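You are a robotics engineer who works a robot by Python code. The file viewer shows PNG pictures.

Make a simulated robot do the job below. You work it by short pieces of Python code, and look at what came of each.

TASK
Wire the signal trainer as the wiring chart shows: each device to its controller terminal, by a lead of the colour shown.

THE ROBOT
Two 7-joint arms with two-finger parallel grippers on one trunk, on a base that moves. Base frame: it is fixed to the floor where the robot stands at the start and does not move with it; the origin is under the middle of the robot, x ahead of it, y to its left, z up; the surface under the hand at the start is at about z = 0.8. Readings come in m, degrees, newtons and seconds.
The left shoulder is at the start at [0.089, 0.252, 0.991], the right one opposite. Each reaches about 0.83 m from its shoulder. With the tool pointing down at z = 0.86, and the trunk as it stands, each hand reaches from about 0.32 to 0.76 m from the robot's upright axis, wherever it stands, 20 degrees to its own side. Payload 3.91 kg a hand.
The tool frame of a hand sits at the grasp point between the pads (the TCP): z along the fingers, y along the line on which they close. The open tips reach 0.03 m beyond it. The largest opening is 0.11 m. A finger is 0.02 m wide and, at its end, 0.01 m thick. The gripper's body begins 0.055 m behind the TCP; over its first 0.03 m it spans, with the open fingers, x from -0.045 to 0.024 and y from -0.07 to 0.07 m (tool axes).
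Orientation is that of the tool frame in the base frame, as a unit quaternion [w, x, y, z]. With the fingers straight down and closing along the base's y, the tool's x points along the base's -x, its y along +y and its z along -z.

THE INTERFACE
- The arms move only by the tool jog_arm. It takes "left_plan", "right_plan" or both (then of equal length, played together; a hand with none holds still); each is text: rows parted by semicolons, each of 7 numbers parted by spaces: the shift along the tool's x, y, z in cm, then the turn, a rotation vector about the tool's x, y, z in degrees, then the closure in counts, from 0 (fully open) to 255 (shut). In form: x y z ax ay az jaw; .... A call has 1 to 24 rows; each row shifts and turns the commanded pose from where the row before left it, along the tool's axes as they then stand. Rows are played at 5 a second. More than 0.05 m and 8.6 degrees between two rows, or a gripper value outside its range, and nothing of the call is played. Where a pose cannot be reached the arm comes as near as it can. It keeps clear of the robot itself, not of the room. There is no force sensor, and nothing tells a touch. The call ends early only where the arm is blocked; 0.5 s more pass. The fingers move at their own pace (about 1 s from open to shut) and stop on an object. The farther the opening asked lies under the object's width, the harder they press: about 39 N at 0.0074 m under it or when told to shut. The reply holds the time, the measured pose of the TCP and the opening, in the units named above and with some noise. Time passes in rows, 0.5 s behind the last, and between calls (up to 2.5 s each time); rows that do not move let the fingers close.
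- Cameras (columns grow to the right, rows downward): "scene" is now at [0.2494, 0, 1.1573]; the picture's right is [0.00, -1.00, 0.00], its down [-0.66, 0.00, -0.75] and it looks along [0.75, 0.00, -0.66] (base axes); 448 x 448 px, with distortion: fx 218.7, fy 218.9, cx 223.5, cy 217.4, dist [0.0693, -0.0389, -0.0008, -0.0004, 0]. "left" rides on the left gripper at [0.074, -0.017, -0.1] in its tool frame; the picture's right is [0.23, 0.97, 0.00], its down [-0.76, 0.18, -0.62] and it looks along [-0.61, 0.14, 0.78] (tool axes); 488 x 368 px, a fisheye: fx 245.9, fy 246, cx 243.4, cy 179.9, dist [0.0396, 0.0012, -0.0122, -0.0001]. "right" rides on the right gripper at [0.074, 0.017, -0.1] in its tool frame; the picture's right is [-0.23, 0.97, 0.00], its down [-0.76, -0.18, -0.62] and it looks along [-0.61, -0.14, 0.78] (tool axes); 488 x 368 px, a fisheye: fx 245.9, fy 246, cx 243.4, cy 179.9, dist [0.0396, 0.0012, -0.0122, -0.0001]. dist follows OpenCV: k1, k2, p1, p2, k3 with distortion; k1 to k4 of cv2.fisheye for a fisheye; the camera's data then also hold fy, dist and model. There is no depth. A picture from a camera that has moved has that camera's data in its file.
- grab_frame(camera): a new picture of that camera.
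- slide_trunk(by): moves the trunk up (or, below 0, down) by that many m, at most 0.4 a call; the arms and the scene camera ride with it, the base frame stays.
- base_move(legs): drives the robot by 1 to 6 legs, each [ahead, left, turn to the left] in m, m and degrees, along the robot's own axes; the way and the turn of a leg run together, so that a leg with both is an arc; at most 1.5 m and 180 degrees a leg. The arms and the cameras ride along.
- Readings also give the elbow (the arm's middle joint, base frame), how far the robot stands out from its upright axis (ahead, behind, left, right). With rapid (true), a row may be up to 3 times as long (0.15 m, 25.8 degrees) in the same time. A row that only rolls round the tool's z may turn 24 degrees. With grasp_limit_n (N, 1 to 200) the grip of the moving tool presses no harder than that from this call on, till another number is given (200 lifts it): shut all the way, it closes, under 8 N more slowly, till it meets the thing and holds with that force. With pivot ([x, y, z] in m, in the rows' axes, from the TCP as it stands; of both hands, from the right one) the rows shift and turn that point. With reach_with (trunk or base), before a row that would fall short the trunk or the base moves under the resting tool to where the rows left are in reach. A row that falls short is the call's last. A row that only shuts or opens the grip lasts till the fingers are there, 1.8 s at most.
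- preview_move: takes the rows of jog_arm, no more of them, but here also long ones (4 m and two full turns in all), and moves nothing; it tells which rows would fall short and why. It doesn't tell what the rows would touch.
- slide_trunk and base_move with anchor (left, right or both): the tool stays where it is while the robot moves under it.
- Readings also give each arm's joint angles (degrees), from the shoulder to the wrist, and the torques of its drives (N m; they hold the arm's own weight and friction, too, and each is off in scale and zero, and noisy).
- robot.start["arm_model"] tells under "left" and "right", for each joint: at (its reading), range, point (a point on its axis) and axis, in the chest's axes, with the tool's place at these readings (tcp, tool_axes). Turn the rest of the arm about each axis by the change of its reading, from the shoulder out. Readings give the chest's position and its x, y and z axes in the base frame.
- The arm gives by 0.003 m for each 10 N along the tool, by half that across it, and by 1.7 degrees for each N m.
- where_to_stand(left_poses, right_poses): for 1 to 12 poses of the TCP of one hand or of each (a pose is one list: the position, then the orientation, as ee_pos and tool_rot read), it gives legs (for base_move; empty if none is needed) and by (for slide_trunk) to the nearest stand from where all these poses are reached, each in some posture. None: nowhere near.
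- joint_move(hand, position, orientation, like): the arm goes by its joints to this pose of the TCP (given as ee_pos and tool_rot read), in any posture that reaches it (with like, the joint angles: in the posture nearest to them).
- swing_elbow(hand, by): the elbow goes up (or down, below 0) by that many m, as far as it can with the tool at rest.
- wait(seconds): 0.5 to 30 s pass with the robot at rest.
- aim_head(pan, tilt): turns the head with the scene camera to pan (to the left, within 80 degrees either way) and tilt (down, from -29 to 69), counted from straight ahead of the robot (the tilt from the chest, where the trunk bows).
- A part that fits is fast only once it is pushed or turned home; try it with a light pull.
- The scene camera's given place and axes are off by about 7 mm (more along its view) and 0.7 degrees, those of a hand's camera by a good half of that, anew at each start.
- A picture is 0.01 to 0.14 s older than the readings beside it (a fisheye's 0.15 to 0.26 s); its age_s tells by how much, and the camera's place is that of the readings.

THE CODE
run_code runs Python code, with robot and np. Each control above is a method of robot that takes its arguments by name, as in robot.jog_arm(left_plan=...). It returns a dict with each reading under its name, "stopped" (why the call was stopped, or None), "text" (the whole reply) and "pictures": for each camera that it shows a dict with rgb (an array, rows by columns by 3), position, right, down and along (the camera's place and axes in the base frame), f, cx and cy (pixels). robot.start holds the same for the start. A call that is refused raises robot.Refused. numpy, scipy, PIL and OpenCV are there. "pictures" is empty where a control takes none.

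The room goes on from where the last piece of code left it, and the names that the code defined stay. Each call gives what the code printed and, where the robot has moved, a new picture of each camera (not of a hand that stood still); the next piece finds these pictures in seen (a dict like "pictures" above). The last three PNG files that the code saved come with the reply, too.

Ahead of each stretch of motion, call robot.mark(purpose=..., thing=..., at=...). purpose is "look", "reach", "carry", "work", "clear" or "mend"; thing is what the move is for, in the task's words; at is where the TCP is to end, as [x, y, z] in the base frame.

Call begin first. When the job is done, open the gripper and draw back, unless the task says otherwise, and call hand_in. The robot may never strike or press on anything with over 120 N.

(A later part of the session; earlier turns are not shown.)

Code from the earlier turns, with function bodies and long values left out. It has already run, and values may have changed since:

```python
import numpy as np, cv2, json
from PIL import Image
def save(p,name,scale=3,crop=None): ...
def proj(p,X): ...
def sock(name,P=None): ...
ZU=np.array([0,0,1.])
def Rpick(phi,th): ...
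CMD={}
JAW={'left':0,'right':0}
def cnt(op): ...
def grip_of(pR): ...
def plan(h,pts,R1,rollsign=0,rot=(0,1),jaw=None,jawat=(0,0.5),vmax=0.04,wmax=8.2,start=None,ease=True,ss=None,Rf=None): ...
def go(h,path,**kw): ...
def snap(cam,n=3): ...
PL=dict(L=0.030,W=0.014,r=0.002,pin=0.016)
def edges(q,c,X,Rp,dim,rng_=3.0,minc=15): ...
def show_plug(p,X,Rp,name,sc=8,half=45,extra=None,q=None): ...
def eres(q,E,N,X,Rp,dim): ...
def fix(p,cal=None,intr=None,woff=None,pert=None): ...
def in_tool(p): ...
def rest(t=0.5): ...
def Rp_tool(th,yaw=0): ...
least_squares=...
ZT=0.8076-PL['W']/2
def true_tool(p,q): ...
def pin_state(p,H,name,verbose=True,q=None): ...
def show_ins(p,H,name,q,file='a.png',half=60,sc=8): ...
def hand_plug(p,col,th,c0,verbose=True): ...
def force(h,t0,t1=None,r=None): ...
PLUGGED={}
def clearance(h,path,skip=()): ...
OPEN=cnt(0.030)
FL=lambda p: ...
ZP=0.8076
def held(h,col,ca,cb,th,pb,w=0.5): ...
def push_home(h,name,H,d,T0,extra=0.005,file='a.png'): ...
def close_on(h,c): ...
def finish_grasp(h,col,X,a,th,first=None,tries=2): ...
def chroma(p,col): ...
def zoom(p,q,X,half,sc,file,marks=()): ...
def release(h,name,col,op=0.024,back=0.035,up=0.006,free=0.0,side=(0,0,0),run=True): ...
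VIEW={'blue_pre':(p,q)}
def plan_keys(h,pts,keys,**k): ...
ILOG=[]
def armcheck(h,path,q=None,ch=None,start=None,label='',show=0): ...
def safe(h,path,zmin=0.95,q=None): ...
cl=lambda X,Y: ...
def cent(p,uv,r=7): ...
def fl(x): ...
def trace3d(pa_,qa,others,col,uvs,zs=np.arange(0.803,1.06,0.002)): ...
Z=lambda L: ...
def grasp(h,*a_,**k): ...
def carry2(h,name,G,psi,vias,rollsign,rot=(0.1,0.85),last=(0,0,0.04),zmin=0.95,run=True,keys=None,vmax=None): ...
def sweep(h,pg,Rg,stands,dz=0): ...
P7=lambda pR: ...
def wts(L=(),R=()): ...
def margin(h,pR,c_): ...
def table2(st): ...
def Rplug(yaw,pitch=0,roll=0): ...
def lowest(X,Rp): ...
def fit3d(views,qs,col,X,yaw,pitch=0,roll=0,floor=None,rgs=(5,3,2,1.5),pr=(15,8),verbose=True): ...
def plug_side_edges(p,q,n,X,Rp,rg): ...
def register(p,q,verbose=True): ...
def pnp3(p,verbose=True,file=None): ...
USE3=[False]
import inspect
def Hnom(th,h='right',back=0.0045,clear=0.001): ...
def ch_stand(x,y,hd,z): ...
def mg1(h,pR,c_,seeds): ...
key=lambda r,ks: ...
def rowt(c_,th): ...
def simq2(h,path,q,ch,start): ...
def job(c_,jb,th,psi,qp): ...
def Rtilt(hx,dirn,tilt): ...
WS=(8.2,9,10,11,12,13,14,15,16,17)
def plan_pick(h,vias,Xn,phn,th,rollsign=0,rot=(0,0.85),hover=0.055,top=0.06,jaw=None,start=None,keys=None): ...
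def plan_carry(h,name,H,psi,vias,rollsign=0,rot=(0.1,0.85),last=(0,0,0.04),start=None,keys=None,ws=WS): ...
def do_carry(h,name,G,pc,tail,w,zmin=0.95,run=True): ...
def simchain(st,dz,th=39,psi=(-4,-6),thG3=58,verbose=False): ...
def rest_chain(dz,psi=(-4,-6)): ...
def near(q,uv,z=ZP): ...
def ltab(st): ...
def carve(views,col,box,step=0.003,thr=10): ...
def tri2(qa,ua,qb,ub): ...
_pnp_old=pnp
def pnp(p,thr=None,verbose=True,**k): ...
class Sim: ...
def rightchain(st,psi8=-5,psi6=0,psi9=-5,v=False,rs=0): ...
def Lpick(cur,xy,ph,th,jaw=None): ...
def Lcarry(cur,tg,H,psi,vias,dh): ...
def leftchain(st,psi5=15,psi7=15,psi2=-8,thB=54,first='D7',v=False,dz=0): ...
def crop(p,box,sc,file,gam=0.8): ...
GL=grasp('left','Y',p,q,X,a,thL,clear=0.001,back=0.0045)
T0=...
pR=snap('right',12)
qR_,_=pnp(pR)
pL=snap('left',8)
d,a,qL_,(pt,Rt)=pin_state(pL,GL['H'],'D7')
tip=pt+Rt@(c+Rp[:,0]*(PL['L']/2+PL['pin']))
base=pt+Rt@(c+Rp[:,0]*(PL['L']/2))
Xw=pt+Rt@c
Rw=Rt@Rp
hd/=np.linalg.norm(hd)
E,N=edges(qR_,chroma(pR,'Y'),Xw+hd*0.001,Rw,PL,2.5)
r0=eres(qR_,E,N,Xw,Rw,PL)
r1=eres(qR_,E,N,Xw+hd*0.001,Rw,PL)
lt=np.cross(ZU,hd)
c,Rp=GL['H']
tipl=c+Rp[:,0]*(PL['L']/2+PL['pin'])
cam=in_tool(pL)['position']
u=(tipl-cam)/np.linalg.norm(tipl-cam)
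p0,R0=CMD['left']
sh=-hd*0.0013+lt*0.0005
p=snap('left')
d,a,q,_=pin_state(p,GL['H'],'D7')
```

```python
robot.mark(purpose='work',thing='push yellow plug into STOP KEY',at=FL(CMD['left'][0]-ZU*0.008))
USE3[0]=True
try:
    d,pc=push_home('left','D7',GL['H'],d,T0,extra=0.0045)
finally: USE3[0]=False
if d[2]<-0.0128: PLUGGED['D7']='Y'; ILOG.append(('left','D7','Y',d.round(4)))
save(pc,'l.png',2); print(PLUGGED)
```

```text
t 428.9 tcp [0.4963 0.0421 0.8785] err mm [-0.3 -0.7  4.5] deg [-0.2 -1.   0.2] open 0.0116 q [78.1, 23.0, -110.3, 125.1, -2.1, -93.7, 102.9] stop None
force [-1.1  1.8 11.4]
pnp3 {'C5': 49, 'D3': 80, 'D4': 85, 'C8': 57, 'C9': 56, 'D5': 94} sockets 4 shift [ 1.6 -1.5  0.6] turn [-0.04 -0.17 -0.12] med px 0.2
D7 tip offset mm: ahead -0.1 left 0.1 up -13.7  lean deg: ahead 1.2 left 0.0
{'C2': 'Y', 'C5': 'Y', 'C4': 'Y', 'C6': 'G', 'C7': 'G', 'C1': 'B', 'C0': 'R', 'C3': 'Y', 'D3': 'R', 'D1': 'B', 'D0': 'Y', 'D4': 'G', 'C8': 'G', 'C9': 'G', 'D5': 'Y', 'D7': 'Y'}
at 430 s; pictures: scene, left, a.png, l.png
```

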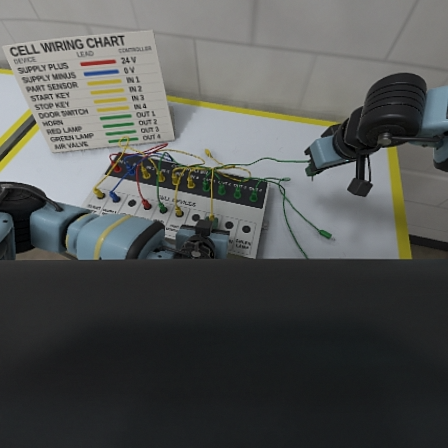

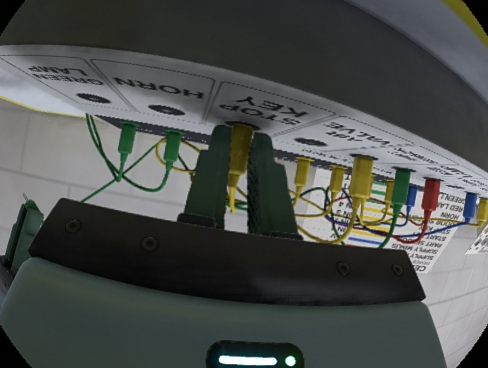

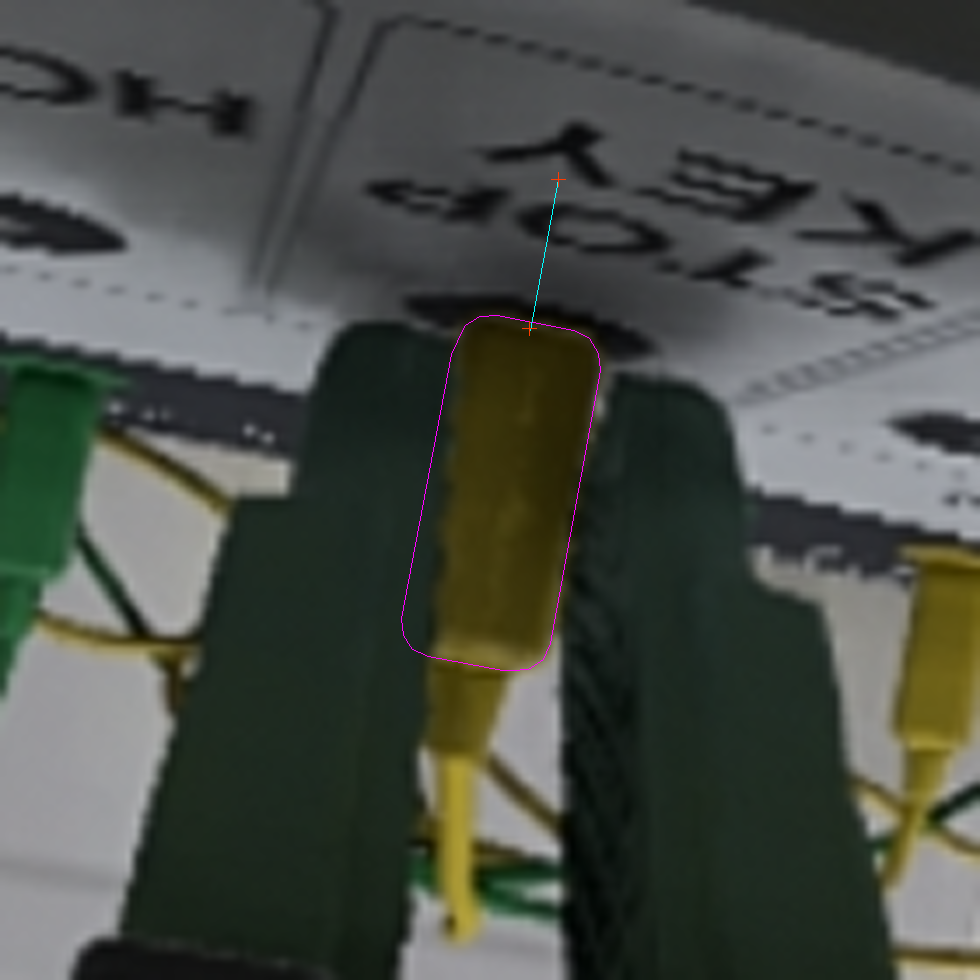

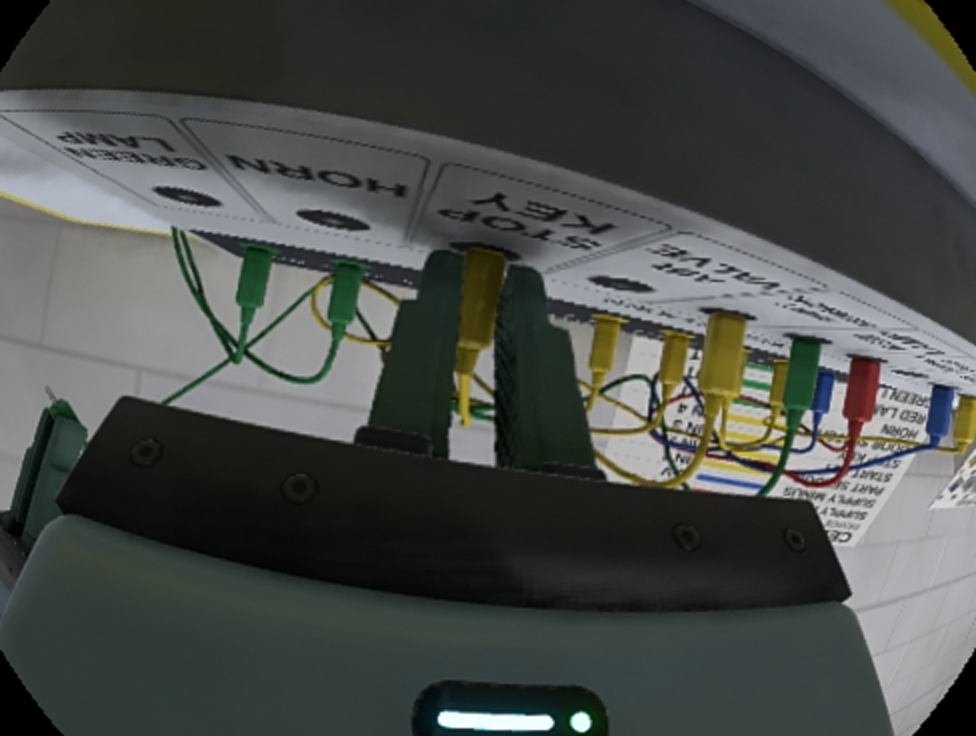

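```python
rows=release('left','D7','Y',op=0.024,run=False); clearance('left',rows[1:],skip=('D7',))
if safe('left',rows): release('left','D7','Y',op=0.024)
rest(); pR=snap('right',5); pS=snap('scene',5); qR_,_=pnp(pR,verbose=False); qS,_=pnp(pS,verbose=False)
pv=VIEW['B_up'][2]; qv,_=pnp(pv,verbose=False)
XA,AA=fit3d([pv],[qv],'Y',np.array([0.812,0.101,ZP]),33,0,floor=ZT,pr=(4,4))
XA,AA=fit3d([pR,pS],[qR_,qS],'Y',XA,AA[0],0,floor=ZT,pr=(4,4))
crop(pS,(90,110,300,250),6,'b.png')
for thL in (50,54):
    pa,pg_,w=Lpick(CMD['left'],XA[:2],AA[0],thL); armcheck('left',pa+[pg_],show=4,label=str(w)); clearance('left',pa+[pg_])
```

```text
preview 4 rows: every row is in reach
clear mm: finger-box 1@0, body-box 40@0
check: elbow z 1.056 margin 11.9 end [  79   23 -110  132    0 -100  102] every row is in reach
preview 4 rows: every row is in reach
t 431.0 tcp [0.4697 0.0436 0.9054] err mm [ 0.8 -0.2  0.5] deg [-0.4  0.  -0.1] open 0.0247 q [78.8, 23.2, -109.5, 132.2, -0.2, -100.1, 102.5] stop None
no sockets
fit3d [0.812  0.103  0.8075] yaw,pitch,roll [35.4  0.  -0.1] sd [0.4 0.2 0.9 1.3 3.3 3.2] n [68] rms 0.19 lowest 0.8013 bias [0.17]
fit3d [0.8049 0.1014 0.8111] yaw,pitch,roll [30.1 16.7 -2.3] sd [0.7 0.6 0.5 1.6 1.2 3.7] n [31, 19] rms 0.14 lowest 0.8014 bias [0.04 0.05]
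    3 [0.51 0.05 0.96] [ 93.  25. -91. 130.  46. -95.  77.] [0.42 0.36 1.14]
    7 [0.59 0.06 0.98] [103.  25. -92. 114.  60. -85.  34.] [0.43 0.36 1.19]
    11 [0.66 0.08 0.98] [107.  23. -95.  99.  68. -77. -10.] [0.43 0.35 1.21]
    15 [0.72 0.1  0.98] [110.  16. -99.  80.  72. -75. -51.] [0.45 0.31 1.23]
    19 [0.79 0.1  0.95] [ 106.    2. -104.   51.   74.  -72.  -95.] [0.46 0.23 1.2 ]
    23 [0.81 0.1  0.81] [  90.   -9. -117.   34.   55.  -55.  -88.] [0.44 0.17 1.11]
8.2 left rows 24 err 0.0 max q2 25.0 min elbow z 1.07 margins [60 14 30  8 90 14 71] end [  90   -9 -117   34   55  -55  -88]
clear mm: finger-table 1@23, body-box 14@23, finger-plug 25@0, body-plug 39@23, finger-box 39@23, body-table 43@23
    3 [0.51 0.05 0.96] [ 93.  25. -91. 130.  46. -95.  77.] [0.42 0.36 1.14]
    7 [0.59 0.06 0.98] [103.  25. -92. 114.  60. -85.  34.] [0.43 0.36 1.19]
    11 [0.66 0.08 0.98] [107.  23. -95.  99.  68. -77. -10.] [0.43 0.35 1.21]
    15 [0.72 0.1  0.98] [110.  16. -99.  80.  72. -75. -51.] [0.45 0.31 1.23]
    19 [0.79 0.1  0.95] [ 106.    2. -104.   51.   74.  -72.  -94.] [0.46 0.23 1.2 ]
    23 [0.81 0.1  0.81] [  90.   -9. -115.   30.   60.  -54.  -95.] [0.44 0.17 1.11]
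8.2 left rows 24 err 0.0 max q2 25.0 min elbow z 1.07 margins [60 14 32  8 90 14 71] end [  90   -9 -115   30   60  -54  -95]
clear mm: finger-table 1@23, body-box 18@23, finger-plug 25@0, finger-box 42@0
at 431 s; pictures: scene, left, b.png
```

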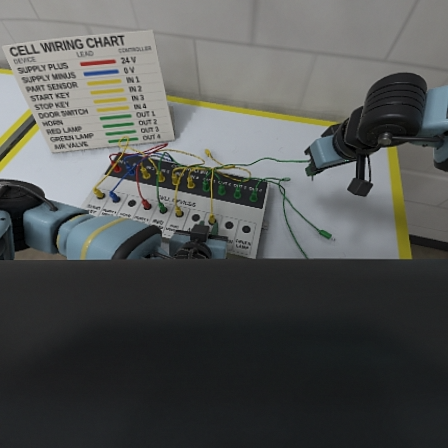

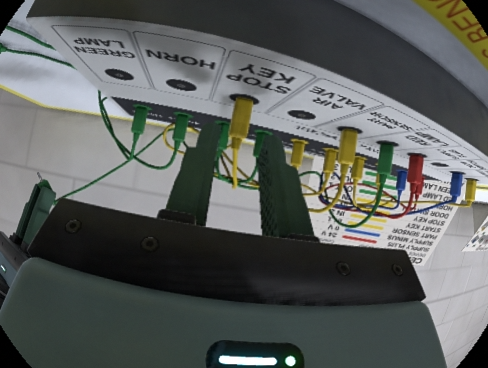

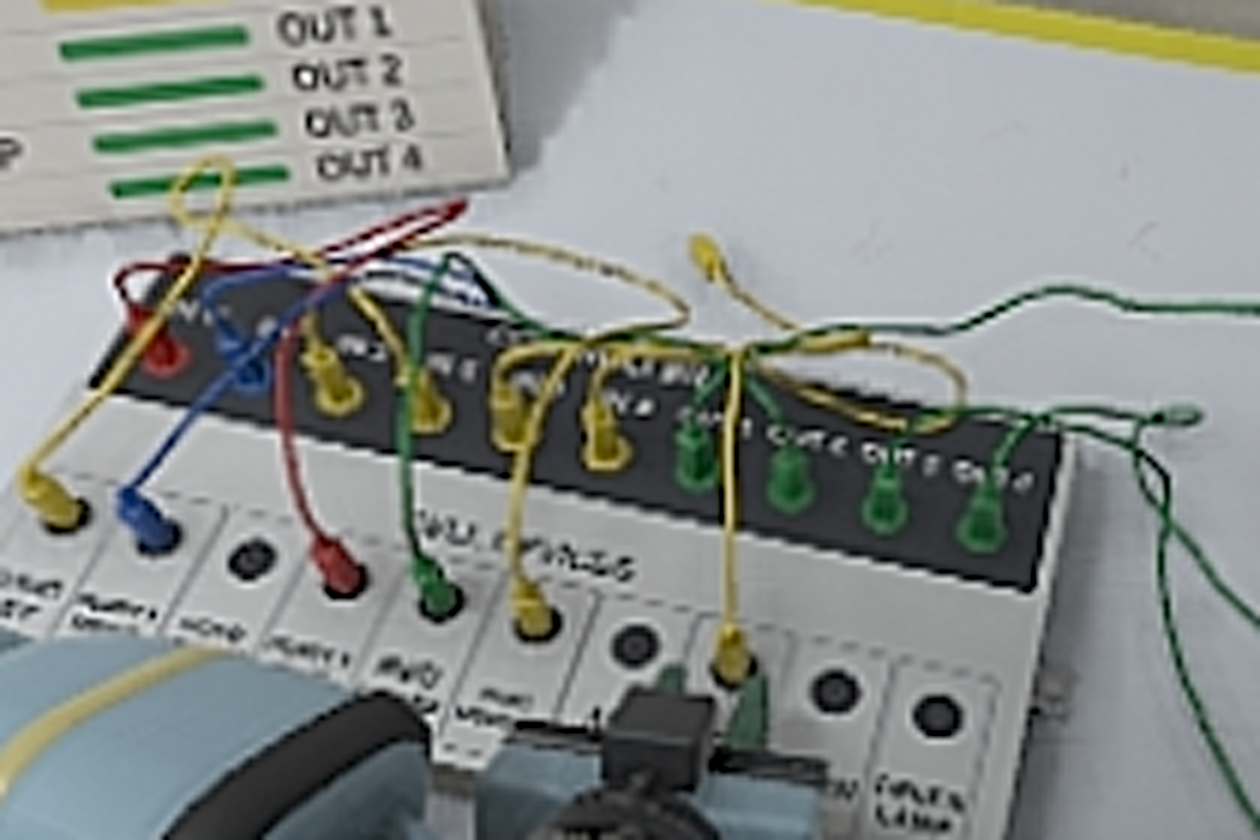

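```python
ims=[]
for p_,q_ in ((pR,qR_),(pS,qS)):
    show_plug(p_,XA,Rplug(*AA),'a.png',half=20,sc=14,q=q_); ims.append(cv2.resize(np.array(Image.open('a.png')),(560,560)))
Image.fromarray(np.hstack(ims)).save('a.png'); crop(pR,(320,80,488,200),8,'c.png');
```

```text
at 431 s; pictures: a.png, c.png
```

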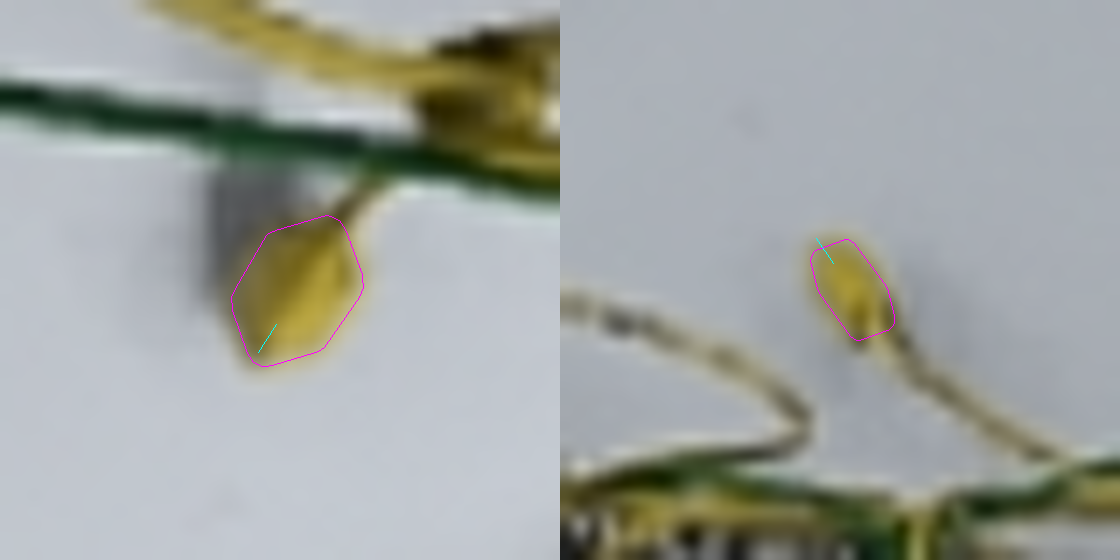

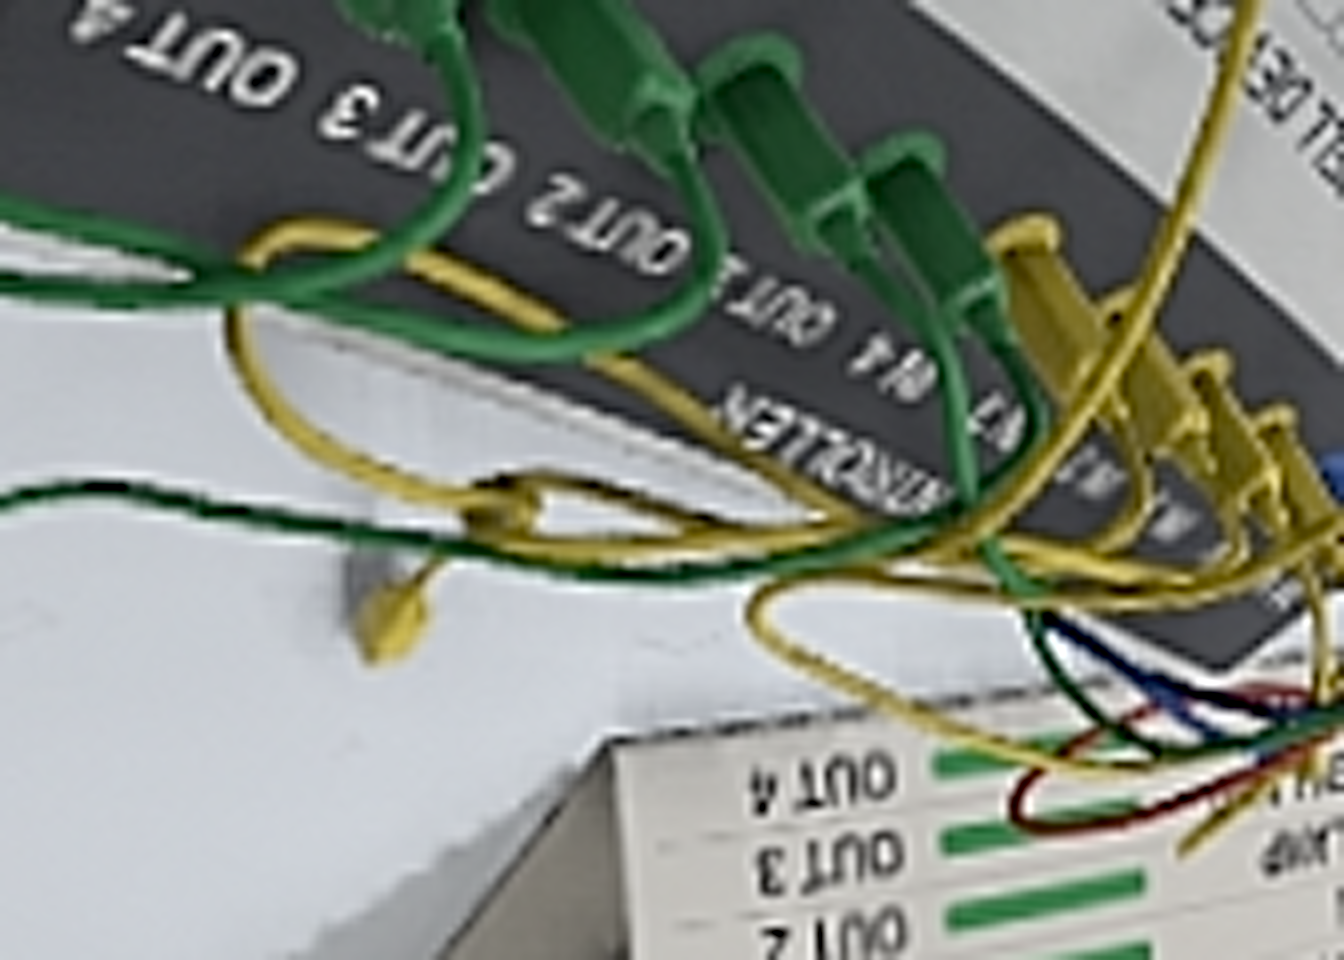

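```python
def grasp_pose3(X,A3,the,h,back=0.0045,clear=0.0005):
    c,Rp=Hnom(the,h,back=back,clear=clear); Rg=Rplug(A3[0],A3[1],0)@Rpick(0,the); return np.array(X)-Rg@c,Rg
XA0=XA.copy(); the=45
pg,Rg=grasp_pose3(XA,AA,the,'left'); g1=grip_of((pg,Rg)); cur=CMD['left']; g=grip_of(cur); hx0=178; dh=AA[0]-hx0
for w in WS:
    pa=plan_keys('left',[g+[0.002,0,0.045],(0.60,0.06,0.985),(0.72,0.09,0.985),g1+[0,0,0.10],g1+[0,0,0.05]],[(0.2,Rtilt(hx0+dh*0.12,-2,28),0),(0.5,Rtilt(hx0+dh*0.55,0,22),0),(0.8,Rtilt(hx0+dh*0.95,20,24),0),(1.0,Rg,0)],jaw=cnt(0.03),wmax=w,vmax=min(0.05,0.04*w/8.2))
    if len(pa)<=24: break
armcheck('left',pa+[(pg,Rg,OPEN)],show=4,label=str(w)); clearance('left',pa+[(pg,Rg,OPEN)])
if safe('left',pa+[(pg,Rg,OPEN)]):
    robot.mark(purpose='reach',thing='free plug of the yellow lead in IN 4',at=FL(pg)); go('left',pa,**({'rapid':True} if w>8.3 else {})); rest()
    pL=snap('left',5); pR=snap('right',8); qL_,_=pnp(pL,thr=0.95); qR_,_=pnp(pR); save(pL,'l.png',2); save(pR,'r.png',2)
    X1,A1=fit3d([pL],[qL_],'Y',XA,AA[0],AA[1],floor=ZT,rgs=(8,5,3,2,1.5)); show_plug(pL,X1,Rplug(*A1),'a.png',half=60,sc=6,q=qL_)
```

```text
3 [0.51 0.05 0.96] [ 93.  25. -92. 130.  45. -95.  78.] [0.42 0.36 1.14]
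    7 [0.59 0.06 0.98] [103.  25. -92. 115.  60. -85.  36.] [0.43 0.36 1.19]
    11 [0.65 0.07 0.98] [107.  23. -95.  99.  68. -78.  -8.] [0.43 0.35 1.21]
    15 [0.72 0.09 0.98] [109.  16. -99.  81.  72. -74. -49.] [0.45 0.31 1.23]
    19 [0.79 0.1  0.95] [ 106.    5. -103.   56.   74.  -69.  -92.] [0.46 0.25 1.2 ]
    23 [0.81 0.1  0.81] [  88.  -16. -107.   11.   71.  -54. -116.] [0.43 0.13 1.11]
8.2 left rows 24 err 0.001 max q2 25.0 min elbow z 1.06 margins [61  7 38  8 90 14 56] end [  88  -16 -107   11   71  -54 -116]
clear mm: finger-table 5@23, finger-plug 25@0, body-box 31@23, finger-box 42@0
check: elbow z 1.065 margin 7.0 end [  88  -16 -107   11   71  -54 -116] every row is in reach
t 436.5 tcp [0.7962 0.0965 0.8857] err mm [ 0.8  0.1 -1.3] deg [-0.2  0.2 -0. ] open 0.0309 q [95.6, -6.2, -106.2, 33.0, 68.0, -61.7, -106.1] stop None
no sockets
pnp2 left {'C3': 22, 'C4': 12} shift [-0.3 -3.9  2.1] turn [-0.1   0.08  0.01] bias [ 0.    0.    0.   -0.03  0.  ] med px 0.66
no sockets
pnp2 right {'D6': 24, 'D7': 36, 'D8': 33, 'C3': 18, 'C4': 14, 'C5': 23, 'C6': 20, 'C7': 24, 'C8': 37, 'C9': 37} shift [ 0.7  0.5 -0.4] turn [-0.04 -0.16 -0.1 ] bias [ 0.1   0.   -0.    0.11  0.13] med px 0.09
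fit3d [0.8038 0.0983 0.8125] yaw,pitch,roll [28.7 20.   2.1] sd [0.1 0.2 1.8 0.4 4.1 1.4] n [110] rms 0.11 lowest 0.8014 bias [-0.04]
at 437 s; pictures: scene, left, l.png, r.png, a.png
```

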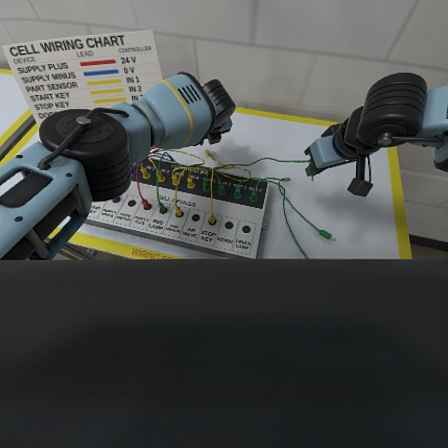

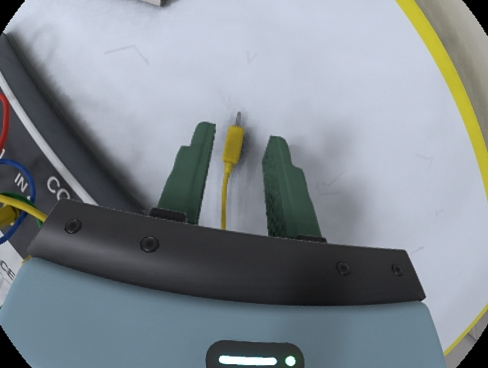

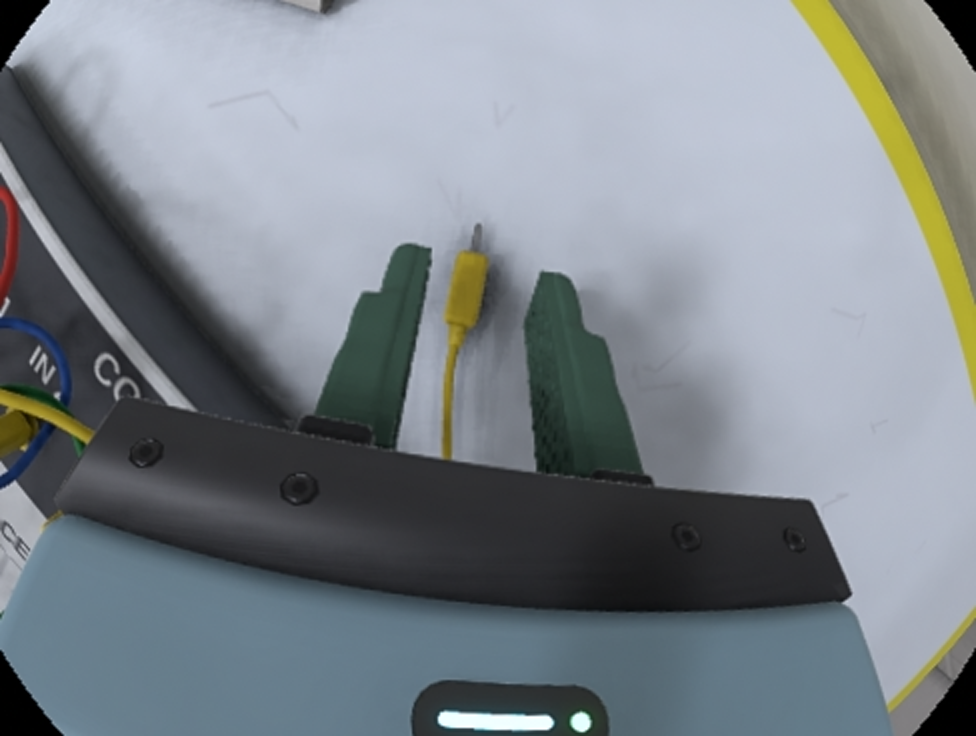

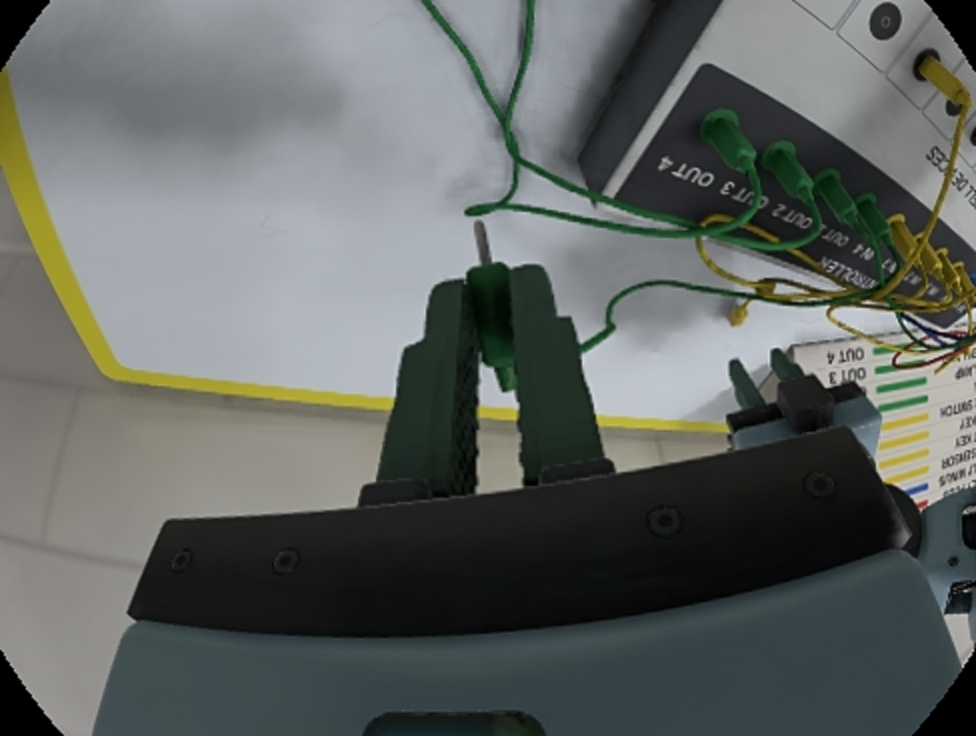

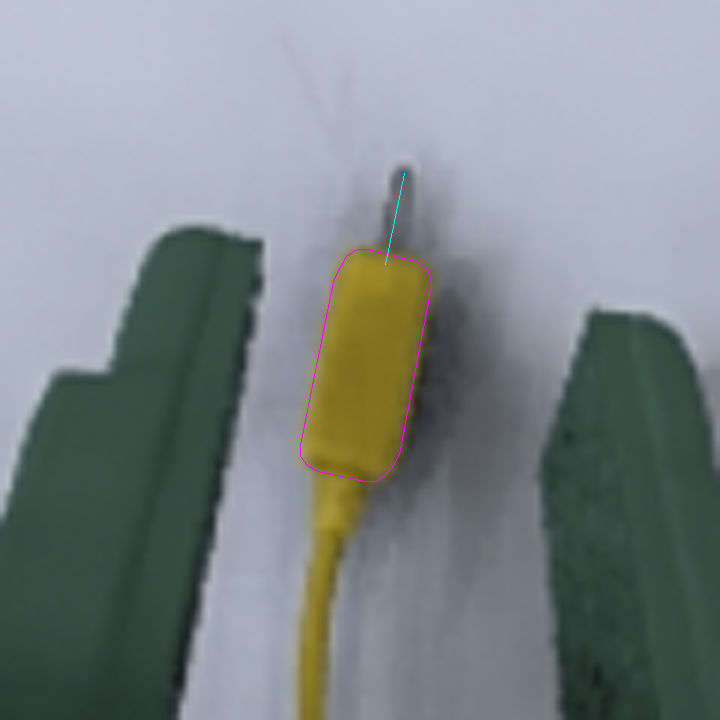

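```python
def pnp(p,thr=None,verbose=True,**k):
    q,ob=_pnp_old(p,thr=thr,verbose=verbose,**k)
    if thr is not None and len(ob)<3: return fix(p),{}
    return q,ob
qL_=fix(pL); pS=snap('scene',10); qS,_=pnp(pS,verbose=False)
X1,A1=fit3d([pL],[qL_],'Y',XA,AA[0],AA[1],floor=ZT,rgs=(5,3,2,1.5))
X2,A2=fit3d([pR,pS],[qR_,qS],'Y',XA,AA[0],AA[1],floor=ZT,rgs=(3,2,1.5))
X3,A3=fit3d([pL,pR,pS],[qL_,qR_,qS],'Y',X1,A1[0],A1[1],floor=ZT,rgs=(3,2,1.5))
for the in (38,41,44):
    pg,Rg=grasp_pose3(X3,A3,the,'left'); path=[(pg+ZU*0.022,Rg,OPEN),(pg,Rg,OPEN)]; armcheck('left',path,label=str(the)); clearance('left',path)
```

```text
fit3d [0.8044 0.1025 0.8108] yaw,pitch,roll [28.9 16.2  2.4] sd [0.1 0.1 1.3 0.4 2.9 1.4] n [111] rms 0.13 lowest 0.8013 bias [-0.01]
fit3d [0.806  0.1024 0.8104] yaw,pitch,roll [29.  15.7 -0.3] sd [0.7 0.6 0.5 1.6 1.5 4.5] n [32, 19] rms 0.15 lowest 0.8012 bias [0.03 0.01]
fit3d [0.8044 0.1025 0.8104] yaw,pitch,roll [28.9 15.4  2.2] sd [0.1 0.1 0.3 0.3 1.5 1.3] n [111, 31, 19] rms 0.22 lowest 0.8011 bias [-0.02 -0.02  0.01]
38 left rows 2 err 0.0 max q2 -5.0 min elbow z 1.11 margins [ 75  15  34  31 101  56  73] end [  90   -8 -113   33   58  -54  -95]
clear mm: finger-table 4@1, body-box 20@1
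41 left rows 2 err 0.0 max q2 -6.0 min elbow z 1.11 margins [75 14 36 27 99 55 70] end [  90   -9 -111   29   61  -55 -101]
clear mm: finger-table 4@1, body-box 24@1
44 left rows 2 err 0.0 max q2 -6.0 min elbow z 1.11 margins [76 13 38 22 98 55 65] end [  89  -10 -108   24   65  -55 -107]
clear mm: finger-table 4@1, body-box 28@1
at 437 s; pictures: none, as the robot has not moved
```

```python
the=42; pg,Rg=grasp_pose3(X3,A3,the,'left',back=0.005,clear=-0.0005)
pt,Rt=true_tool(pL,qL_); pc_,Rc=CMD['left']; Rn=Rg@Rt.T@Rc; pn=pc_+(pg-pt); g=grip_of((pn,Rn))
JAW['left']=cnt(0.026); pa=plan('left',[g+[0,0,0.022],g],Rn,rot=(0,0.55),vmax=0.02)
if safe('left',pa):
    go('left',pa); rest(); pb=snap('left',8); qb=fix(pb); pR=snap('right',8); qR_,_=pnp(pR,verbose=False)
    Xb,Ab=fit3d([pb],[qb],'Y',X3,A3[0],A3[1],floor=ZT,rgs=(8,5,3,2,1.5),pr=(100,8)); Xc,Ac=fit3d([pb],[qb],'Y',Xb,Ab[0],Ab[1],floor=None,rgs=(2,1.5),pr=(100,8))
    show_plug(pb,Xb,Rplug(*Ab),'a.png',half=60,sc=6,q=qb); crop(pR,(320,100,440,200),8,'c.png')
    pt,Rt=true_tool(pb,qb)
    for X_,A_ in ((Xb,Ab),(Xc,Ac)):
        ax=Rt.T@Rplug(*A_)[:,0]; t_=np.degrees(np.arctan2(ax[0],ax[2])); print('th',round(t_,1),'yaw',np.degrees(ax[1]).round(1),'c',(Rt.T@(X_-pt)*1e3).round(2),'tip',((Rt.T@(X_-pt)+ax*(PL['L']/2+PL['pin']))*1e3).round(2))
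```

```text
check: elbow z 1.11 margin 13.4 end [  90  -10 -110   27   63  -55 -103] every row is in reach
t 438.2 tcp [0.7934 0.0959 0.834 ] err mm [-0.  -0.2  0.1] deg [ 0.  -0.  -0.3] open 0.0256 q [89.3, -9.5, -109.2, 26.7, 61.5, -54.6, -103.3] stop None
no sockets
fit3d [0.8044 0.1019 0.8126] yaw,pitch,roll [28.2 20.1 -0.6] sd [0.1 0.1 1.  0.3 2.5 0.9] n [153] rms 0.14 lowest 0.8014 bias [-0.01]
fit3d [0.8044 0.1019 0.8126] yaw,pitch,roll [28.3 19.2 -0.4] sd [0.1 0.1 1.  0.3 2.8 0.9] n [152] rms 0.14 lowest 0.8017 bias [0.]
th 37.1 yaw 0.5 c [-0.35  0.78 25.74] tip [17.01  1.03 48.72]
th 38.0 yaw 0.4 c [-0.4   0.79 25.8 ] tip [17.32  0.98 48.5 ]
at 439 s; pictures: scene, left, a.png, c.png
```

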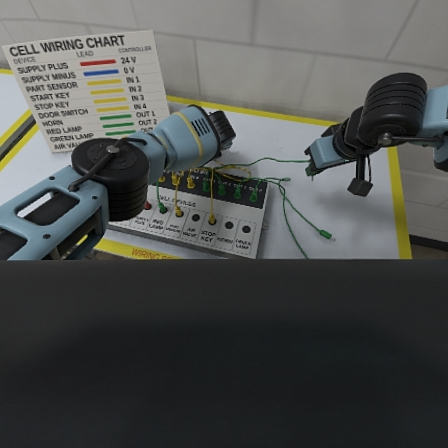

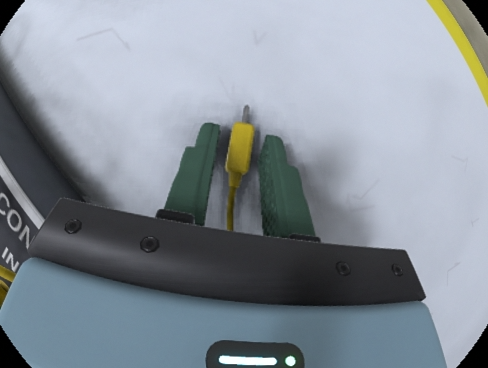

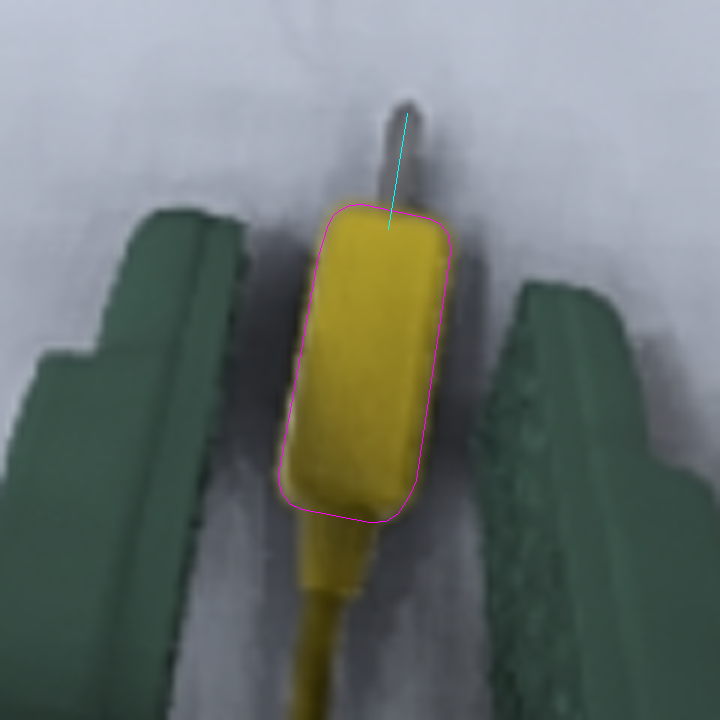

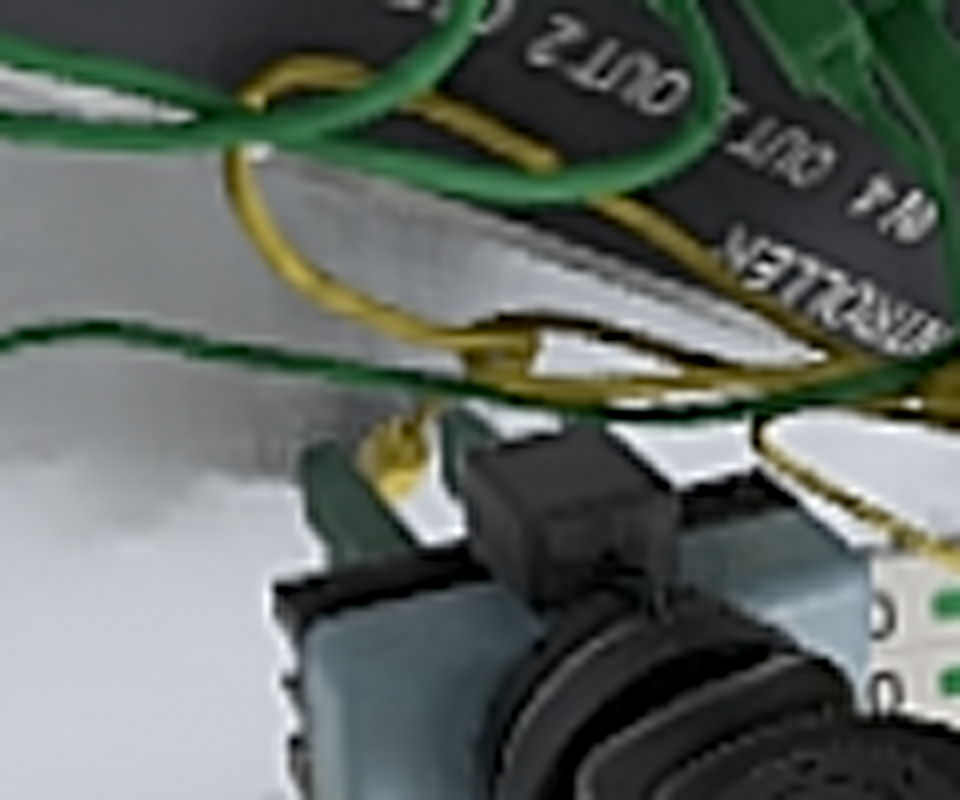

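```python
def fit_fixpitch(p,q,col,X,yaw,pitch,floor=None,rgs=(3,2,1.5)):
    v=np.r_[np.array(X)*1e3,yaw]; c=chroma(p,col)
    for rg in rgs:
        E,N=edges(q,c,v[:3]/1e3,Rplug(v[3],pitch),PL,rg)
        f=lambda w:np.r_[eres(q,E,N,w[:3]/1e3,Rplug(w[3],pitch),PL)/0.45,[] if floor is None else [(lowest(w[:3]/1e3,Rplug(w[3],pitch))-floor)/0.00002]]
        s=least_squares(f,v,loss='soft_l1'); v=s.x
    return v[:3]/1e3,v[3],np.sqrt(np.mean((s.fun[:len(E)]*0.45)**2))
for pit in (13,15.7,18):
    for fl in (ZT,None):
        X_,y_,e_=fit_fixpitch(pb,qb,'Y',Xb,Ab[0],pit,fl); ax=Rt.T@Rplug(y_,pit)[:,0]; c_=Rt.T@(X_-pt)
        print(pit,fl,X_.round(4),round(e_,3),'th',np.degrees(np.arctan2(ax[0],ax[2])).round(1),'c',(c_*1e3).round(2),'tip',((c_+ax*0.0288)*1e3).round(2))
pit=15.7
Xa_,ya,_=fit_fixpitch(pb,qb,'Y',Xb,Ab[0],pit,ZT); Xs_,ys_,_=fit_fixpitch(pb,qb,'Y',Xb,Ab[0],pit,None)
ca,cb=Rt.T@(Xa_-pt),Rt.T@(Xs_-pt); ax=Rt.T@Rplug(ys_,pit)[:,0]; th2=np.degrees(np.arctan2(ax[0],ax[2]))
cam=in_tool(pb)['position']; cb=cb+(cam-cb)/np.linalg.norm(cam-cb)*0.0; cm=(ca+cb)/2; Rp=Rp_tool(th2); u=Rp.T@cm; t=np.radians(th2)
print('behind face',round((u[0]+PL['L']/2-(0.0296*np.cos(t)+0.01*np.sin(t)))*1e3,1),'finger corner above plug underside',round((-u[2]+0.006-(0.0296*np.sin(t)+0.009*np.cos(t)))*1e3,1))
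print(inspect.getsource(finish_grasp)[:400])
```

```text
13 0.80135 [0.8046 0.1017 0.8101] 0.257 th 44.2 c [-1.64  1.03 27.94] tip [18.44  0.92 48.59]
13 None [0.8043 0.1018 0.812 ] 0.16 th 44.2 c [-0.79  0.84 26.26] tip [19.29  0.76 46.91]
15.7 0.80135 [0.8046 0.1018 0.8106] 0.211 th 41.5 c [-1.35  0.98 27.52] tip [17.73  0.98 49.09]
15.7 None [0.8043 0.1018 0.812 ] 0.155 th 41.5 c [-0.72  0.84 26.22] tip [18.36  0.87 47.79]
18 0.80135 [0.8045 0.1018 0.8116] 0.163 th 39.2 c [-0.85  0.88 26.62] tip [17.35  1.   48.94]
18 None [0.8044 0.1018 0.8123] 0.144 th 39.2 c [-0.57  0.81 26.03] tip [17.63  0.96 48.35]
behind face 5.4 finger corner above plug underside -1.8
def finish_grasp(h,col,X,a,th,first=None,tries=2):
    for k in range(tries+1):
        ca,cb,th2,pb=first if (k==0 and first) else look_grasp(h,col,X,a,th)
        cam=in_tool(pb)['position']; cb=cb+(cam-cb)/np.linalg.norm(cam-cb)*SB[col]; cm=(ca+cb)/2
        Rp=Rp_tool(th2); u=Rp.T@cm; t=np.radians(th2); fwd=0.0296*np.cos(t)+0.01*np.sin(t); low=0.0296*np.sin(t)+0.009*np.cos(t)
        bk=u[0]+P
at 439 s; pictures: none, as the robot has not moved
```

```python
close_on('left',cm); c0,H,pc_=held('left','Y',ca,cb,th2,pb,w=0.7); GL=dict(c0=c0,H=H,th=th2,col='Y',p=pc_)
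print(c0*1e3,H[0]*1e3,th2)
qc_=fix(pc_); pt2,Rt2=true_tool(pc_,qc_); show_plug(pc_,pt2+Rt2@H[0],Rt2@H[1],'a.png',half=60,sc=6,q=qc_)
a_=zoom(pb,qb,Xa_,45,8,'b.png'); b_=zoom(pc_,qb,Xa_,45,8,'b.png'); Image.fromarray(np.hstack([a_,b_])).save('b.png')
g=grip_of(CMD['left']); psi2=-7
pc,tail,w=plan_carry('left','D2',GL['H'],psi2,[g+[-0.012,0,0.085],(0.73,0.125,0.985),(0.60,0.225,0.99)],rot=(0.0,0.97),last=(0,0,0.055),keys=[(0.22,Rtilt(40,15,26),0),(0.55,Rtilt(110,0,22),0),(0.8,Rtilt(163,psi2,28),0)])
armcheck('left',pc+tail,show=2,label=str(w)); clearance('left',pc+[(tail[0][0]+ZU*0.005,tail[0][1],cnt(0.022))])
```

```text
t 439.3 tcp [0.7934 0.0961 0.834 ] err mm [-0.   0.   0.1] deg [-0.  -0.2 -0.1] open 0.0119 q [89.3, -9.4, -109.2, 26.7, 61.5, -54.6, -103.3] stop None
no sockets
no socket edges
no sockets
no socket edges
hand rose mm -0.0 opening 0.0119
in hand: along, across, up, yaw [-0.22 -0.2   0.02  0.25] n 96 rms 0.22
[-1.1639  0.5    27.1293] [-1.2913  0.5    26.9495] 41.490717684062616
    1 [0.8  0.1  0.87] [  97.    1. -106.   47.   64.  -61.  -94.] [0.46 0.22 1.15]
    3 [0.78 0.11 0.93] [ 103.   10. -101.   62.   68.  -67.  -82.] [0.46 0.28 1.19]
    5 [0.76 0.11 0.97] [106.  16. -97.  73.  69. -71. -64.] [0.45 0.31 1.21]
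    7 [0.73 0.12 0.98] [106.  21. -95.  82.  69. -74. -46.] [0.44 0.34 1.21]
    9 [0.7  0.14 0.99] [105.  27. -92.  90.  68. -76. -28.] [0.42 0.37 1.21]
    11 [0.67 0.16 0.99] [104.  34. -90.  99.  68. -77. -11.] [0.4  0.41 1.2 ]
    13 [0.64 0.19 0.99] [102.  42. -88. 109.  66. -77.   6.] [0.37 0.44 1.19]
    15 [0.61 0.22 0.99] [ 99.  50. -86. 117.  64. -76.  22.] [0.33 0.47 1.19]
    17 [0.58 0.24 0.98] [ 96.  58. -84. 123.  61. -74.  38.] [0.29 0.5  1.18]
    19 [0.55 0.27 0.94] [ 86.  69. -86. 131.  45. -62.  53.] [0.23 0.52 1.16]
    21 [0.55 0.27 0.89] [ 75.  68. -88. 128.  24. -53.  66.] [0.22 0.52 1.14]
    23 [0.53 0.28 0.9 ] [ 74.  72. -88. 133.  23. -54.  67.] [0.2  0.53 1.15]
8.2 left rows 24 err 0.0 max q2 72.0 min elbow z 1.12 margins [64 16 38 11 95 38 71] end [ 74  72 -88 133  23 -54  67]
clear mm: finger-box 6@22, finger-plug 10@22, finger-table 22@0, body-box 37@0
at 440 s; pictures: scene, left, a.png, b.png
```

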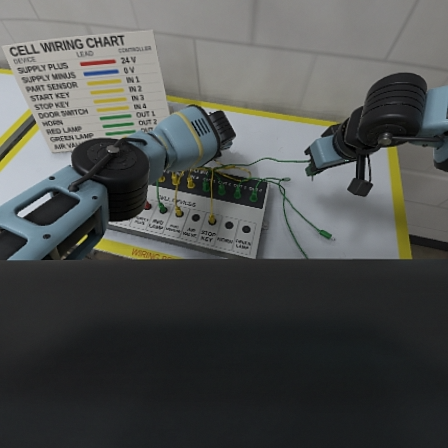

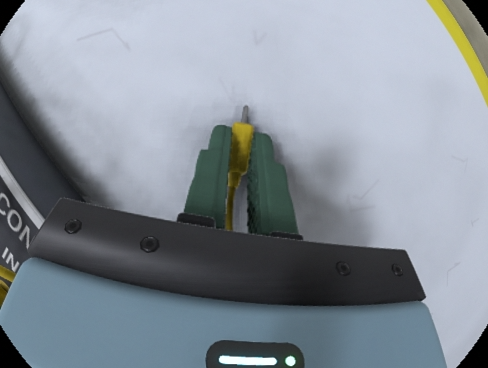

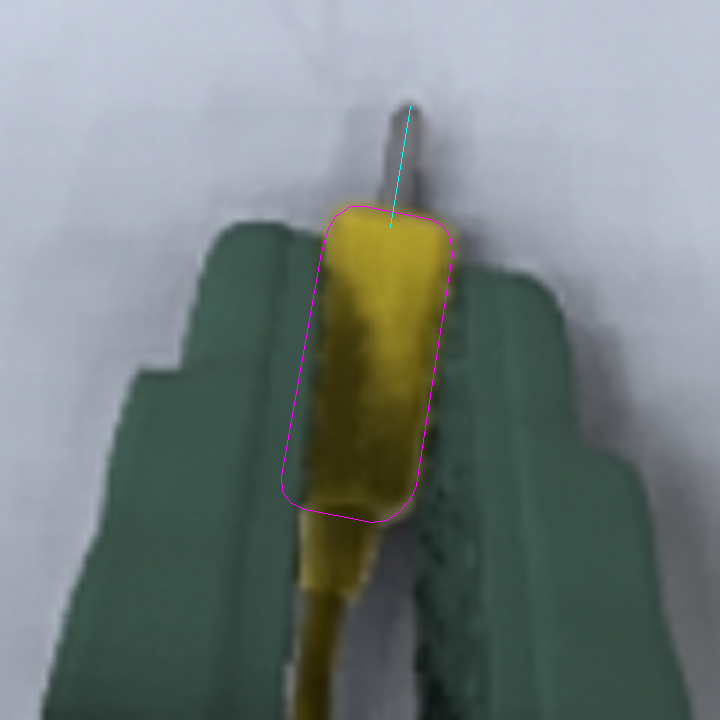

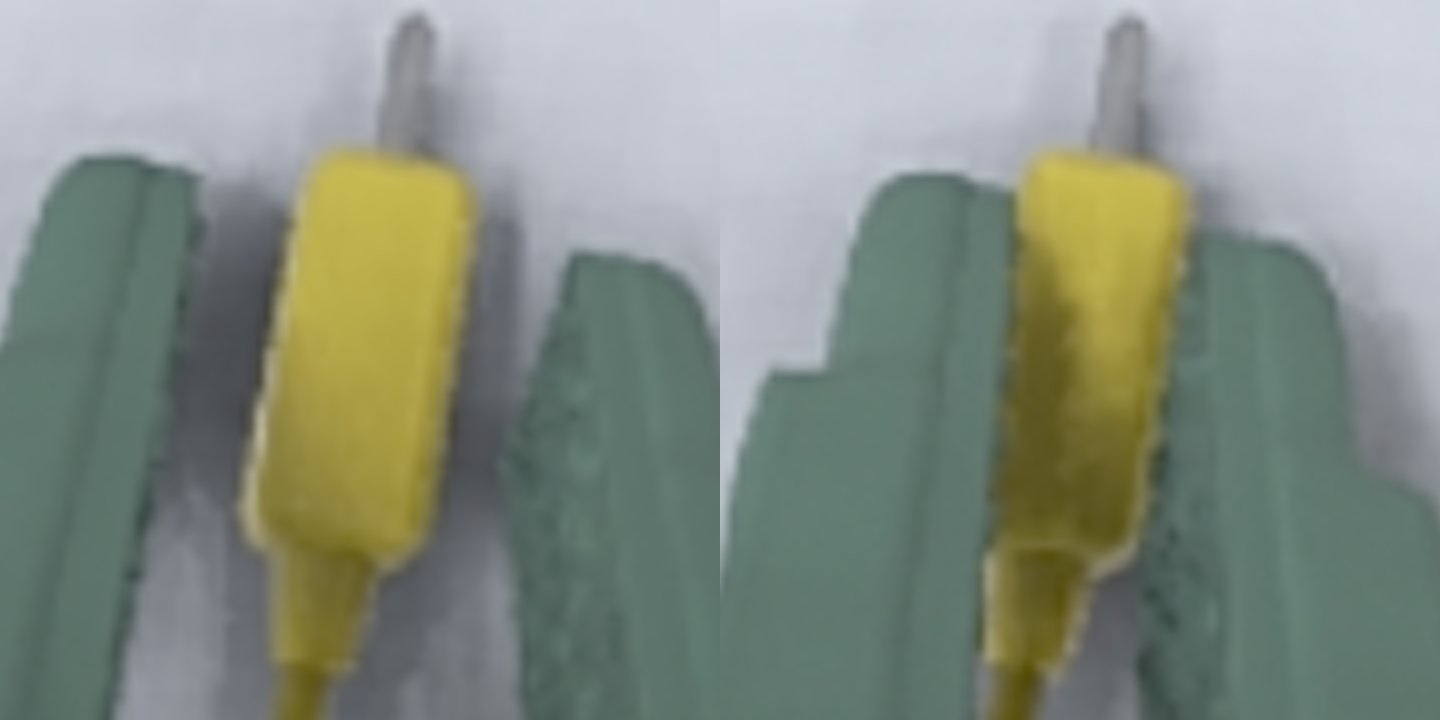

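```python
k=13
if safe('left',pc+tail):
    robot.mark(purpose='carry',thing='yellow plug to DOOR SWITCH',at=FL(pc[-1][0])); go('left',pc[:k+1]); rest()
    pR=snap('right',5); pS=snap('scene',5); pL=snap('left',5); VIEW['A_up']=(pR,pS,pL)
    crop(pR,(300,60,488,220),6,'a.png'); crop(pS,(90,110,300,250),6,'b.png'); save(pL,'l.png',2)
```

```text
check: elbow z 1.118 margin 11.0 end [ 74  72 -88 133  23 -54  67] every row is in reach
t 443.1 tcp [0.6277 0.1924 1.0159] err mm [-0.2  1.5  0.7] deg [-0.3  0.2 -0.1] open 0.0116 q [105.6, 42.3, -93.1, 108.3, 67.7, -73.8, 7.2] stop None
at 444 s; pictures: scene, left, a.png, b.png, l.png
```

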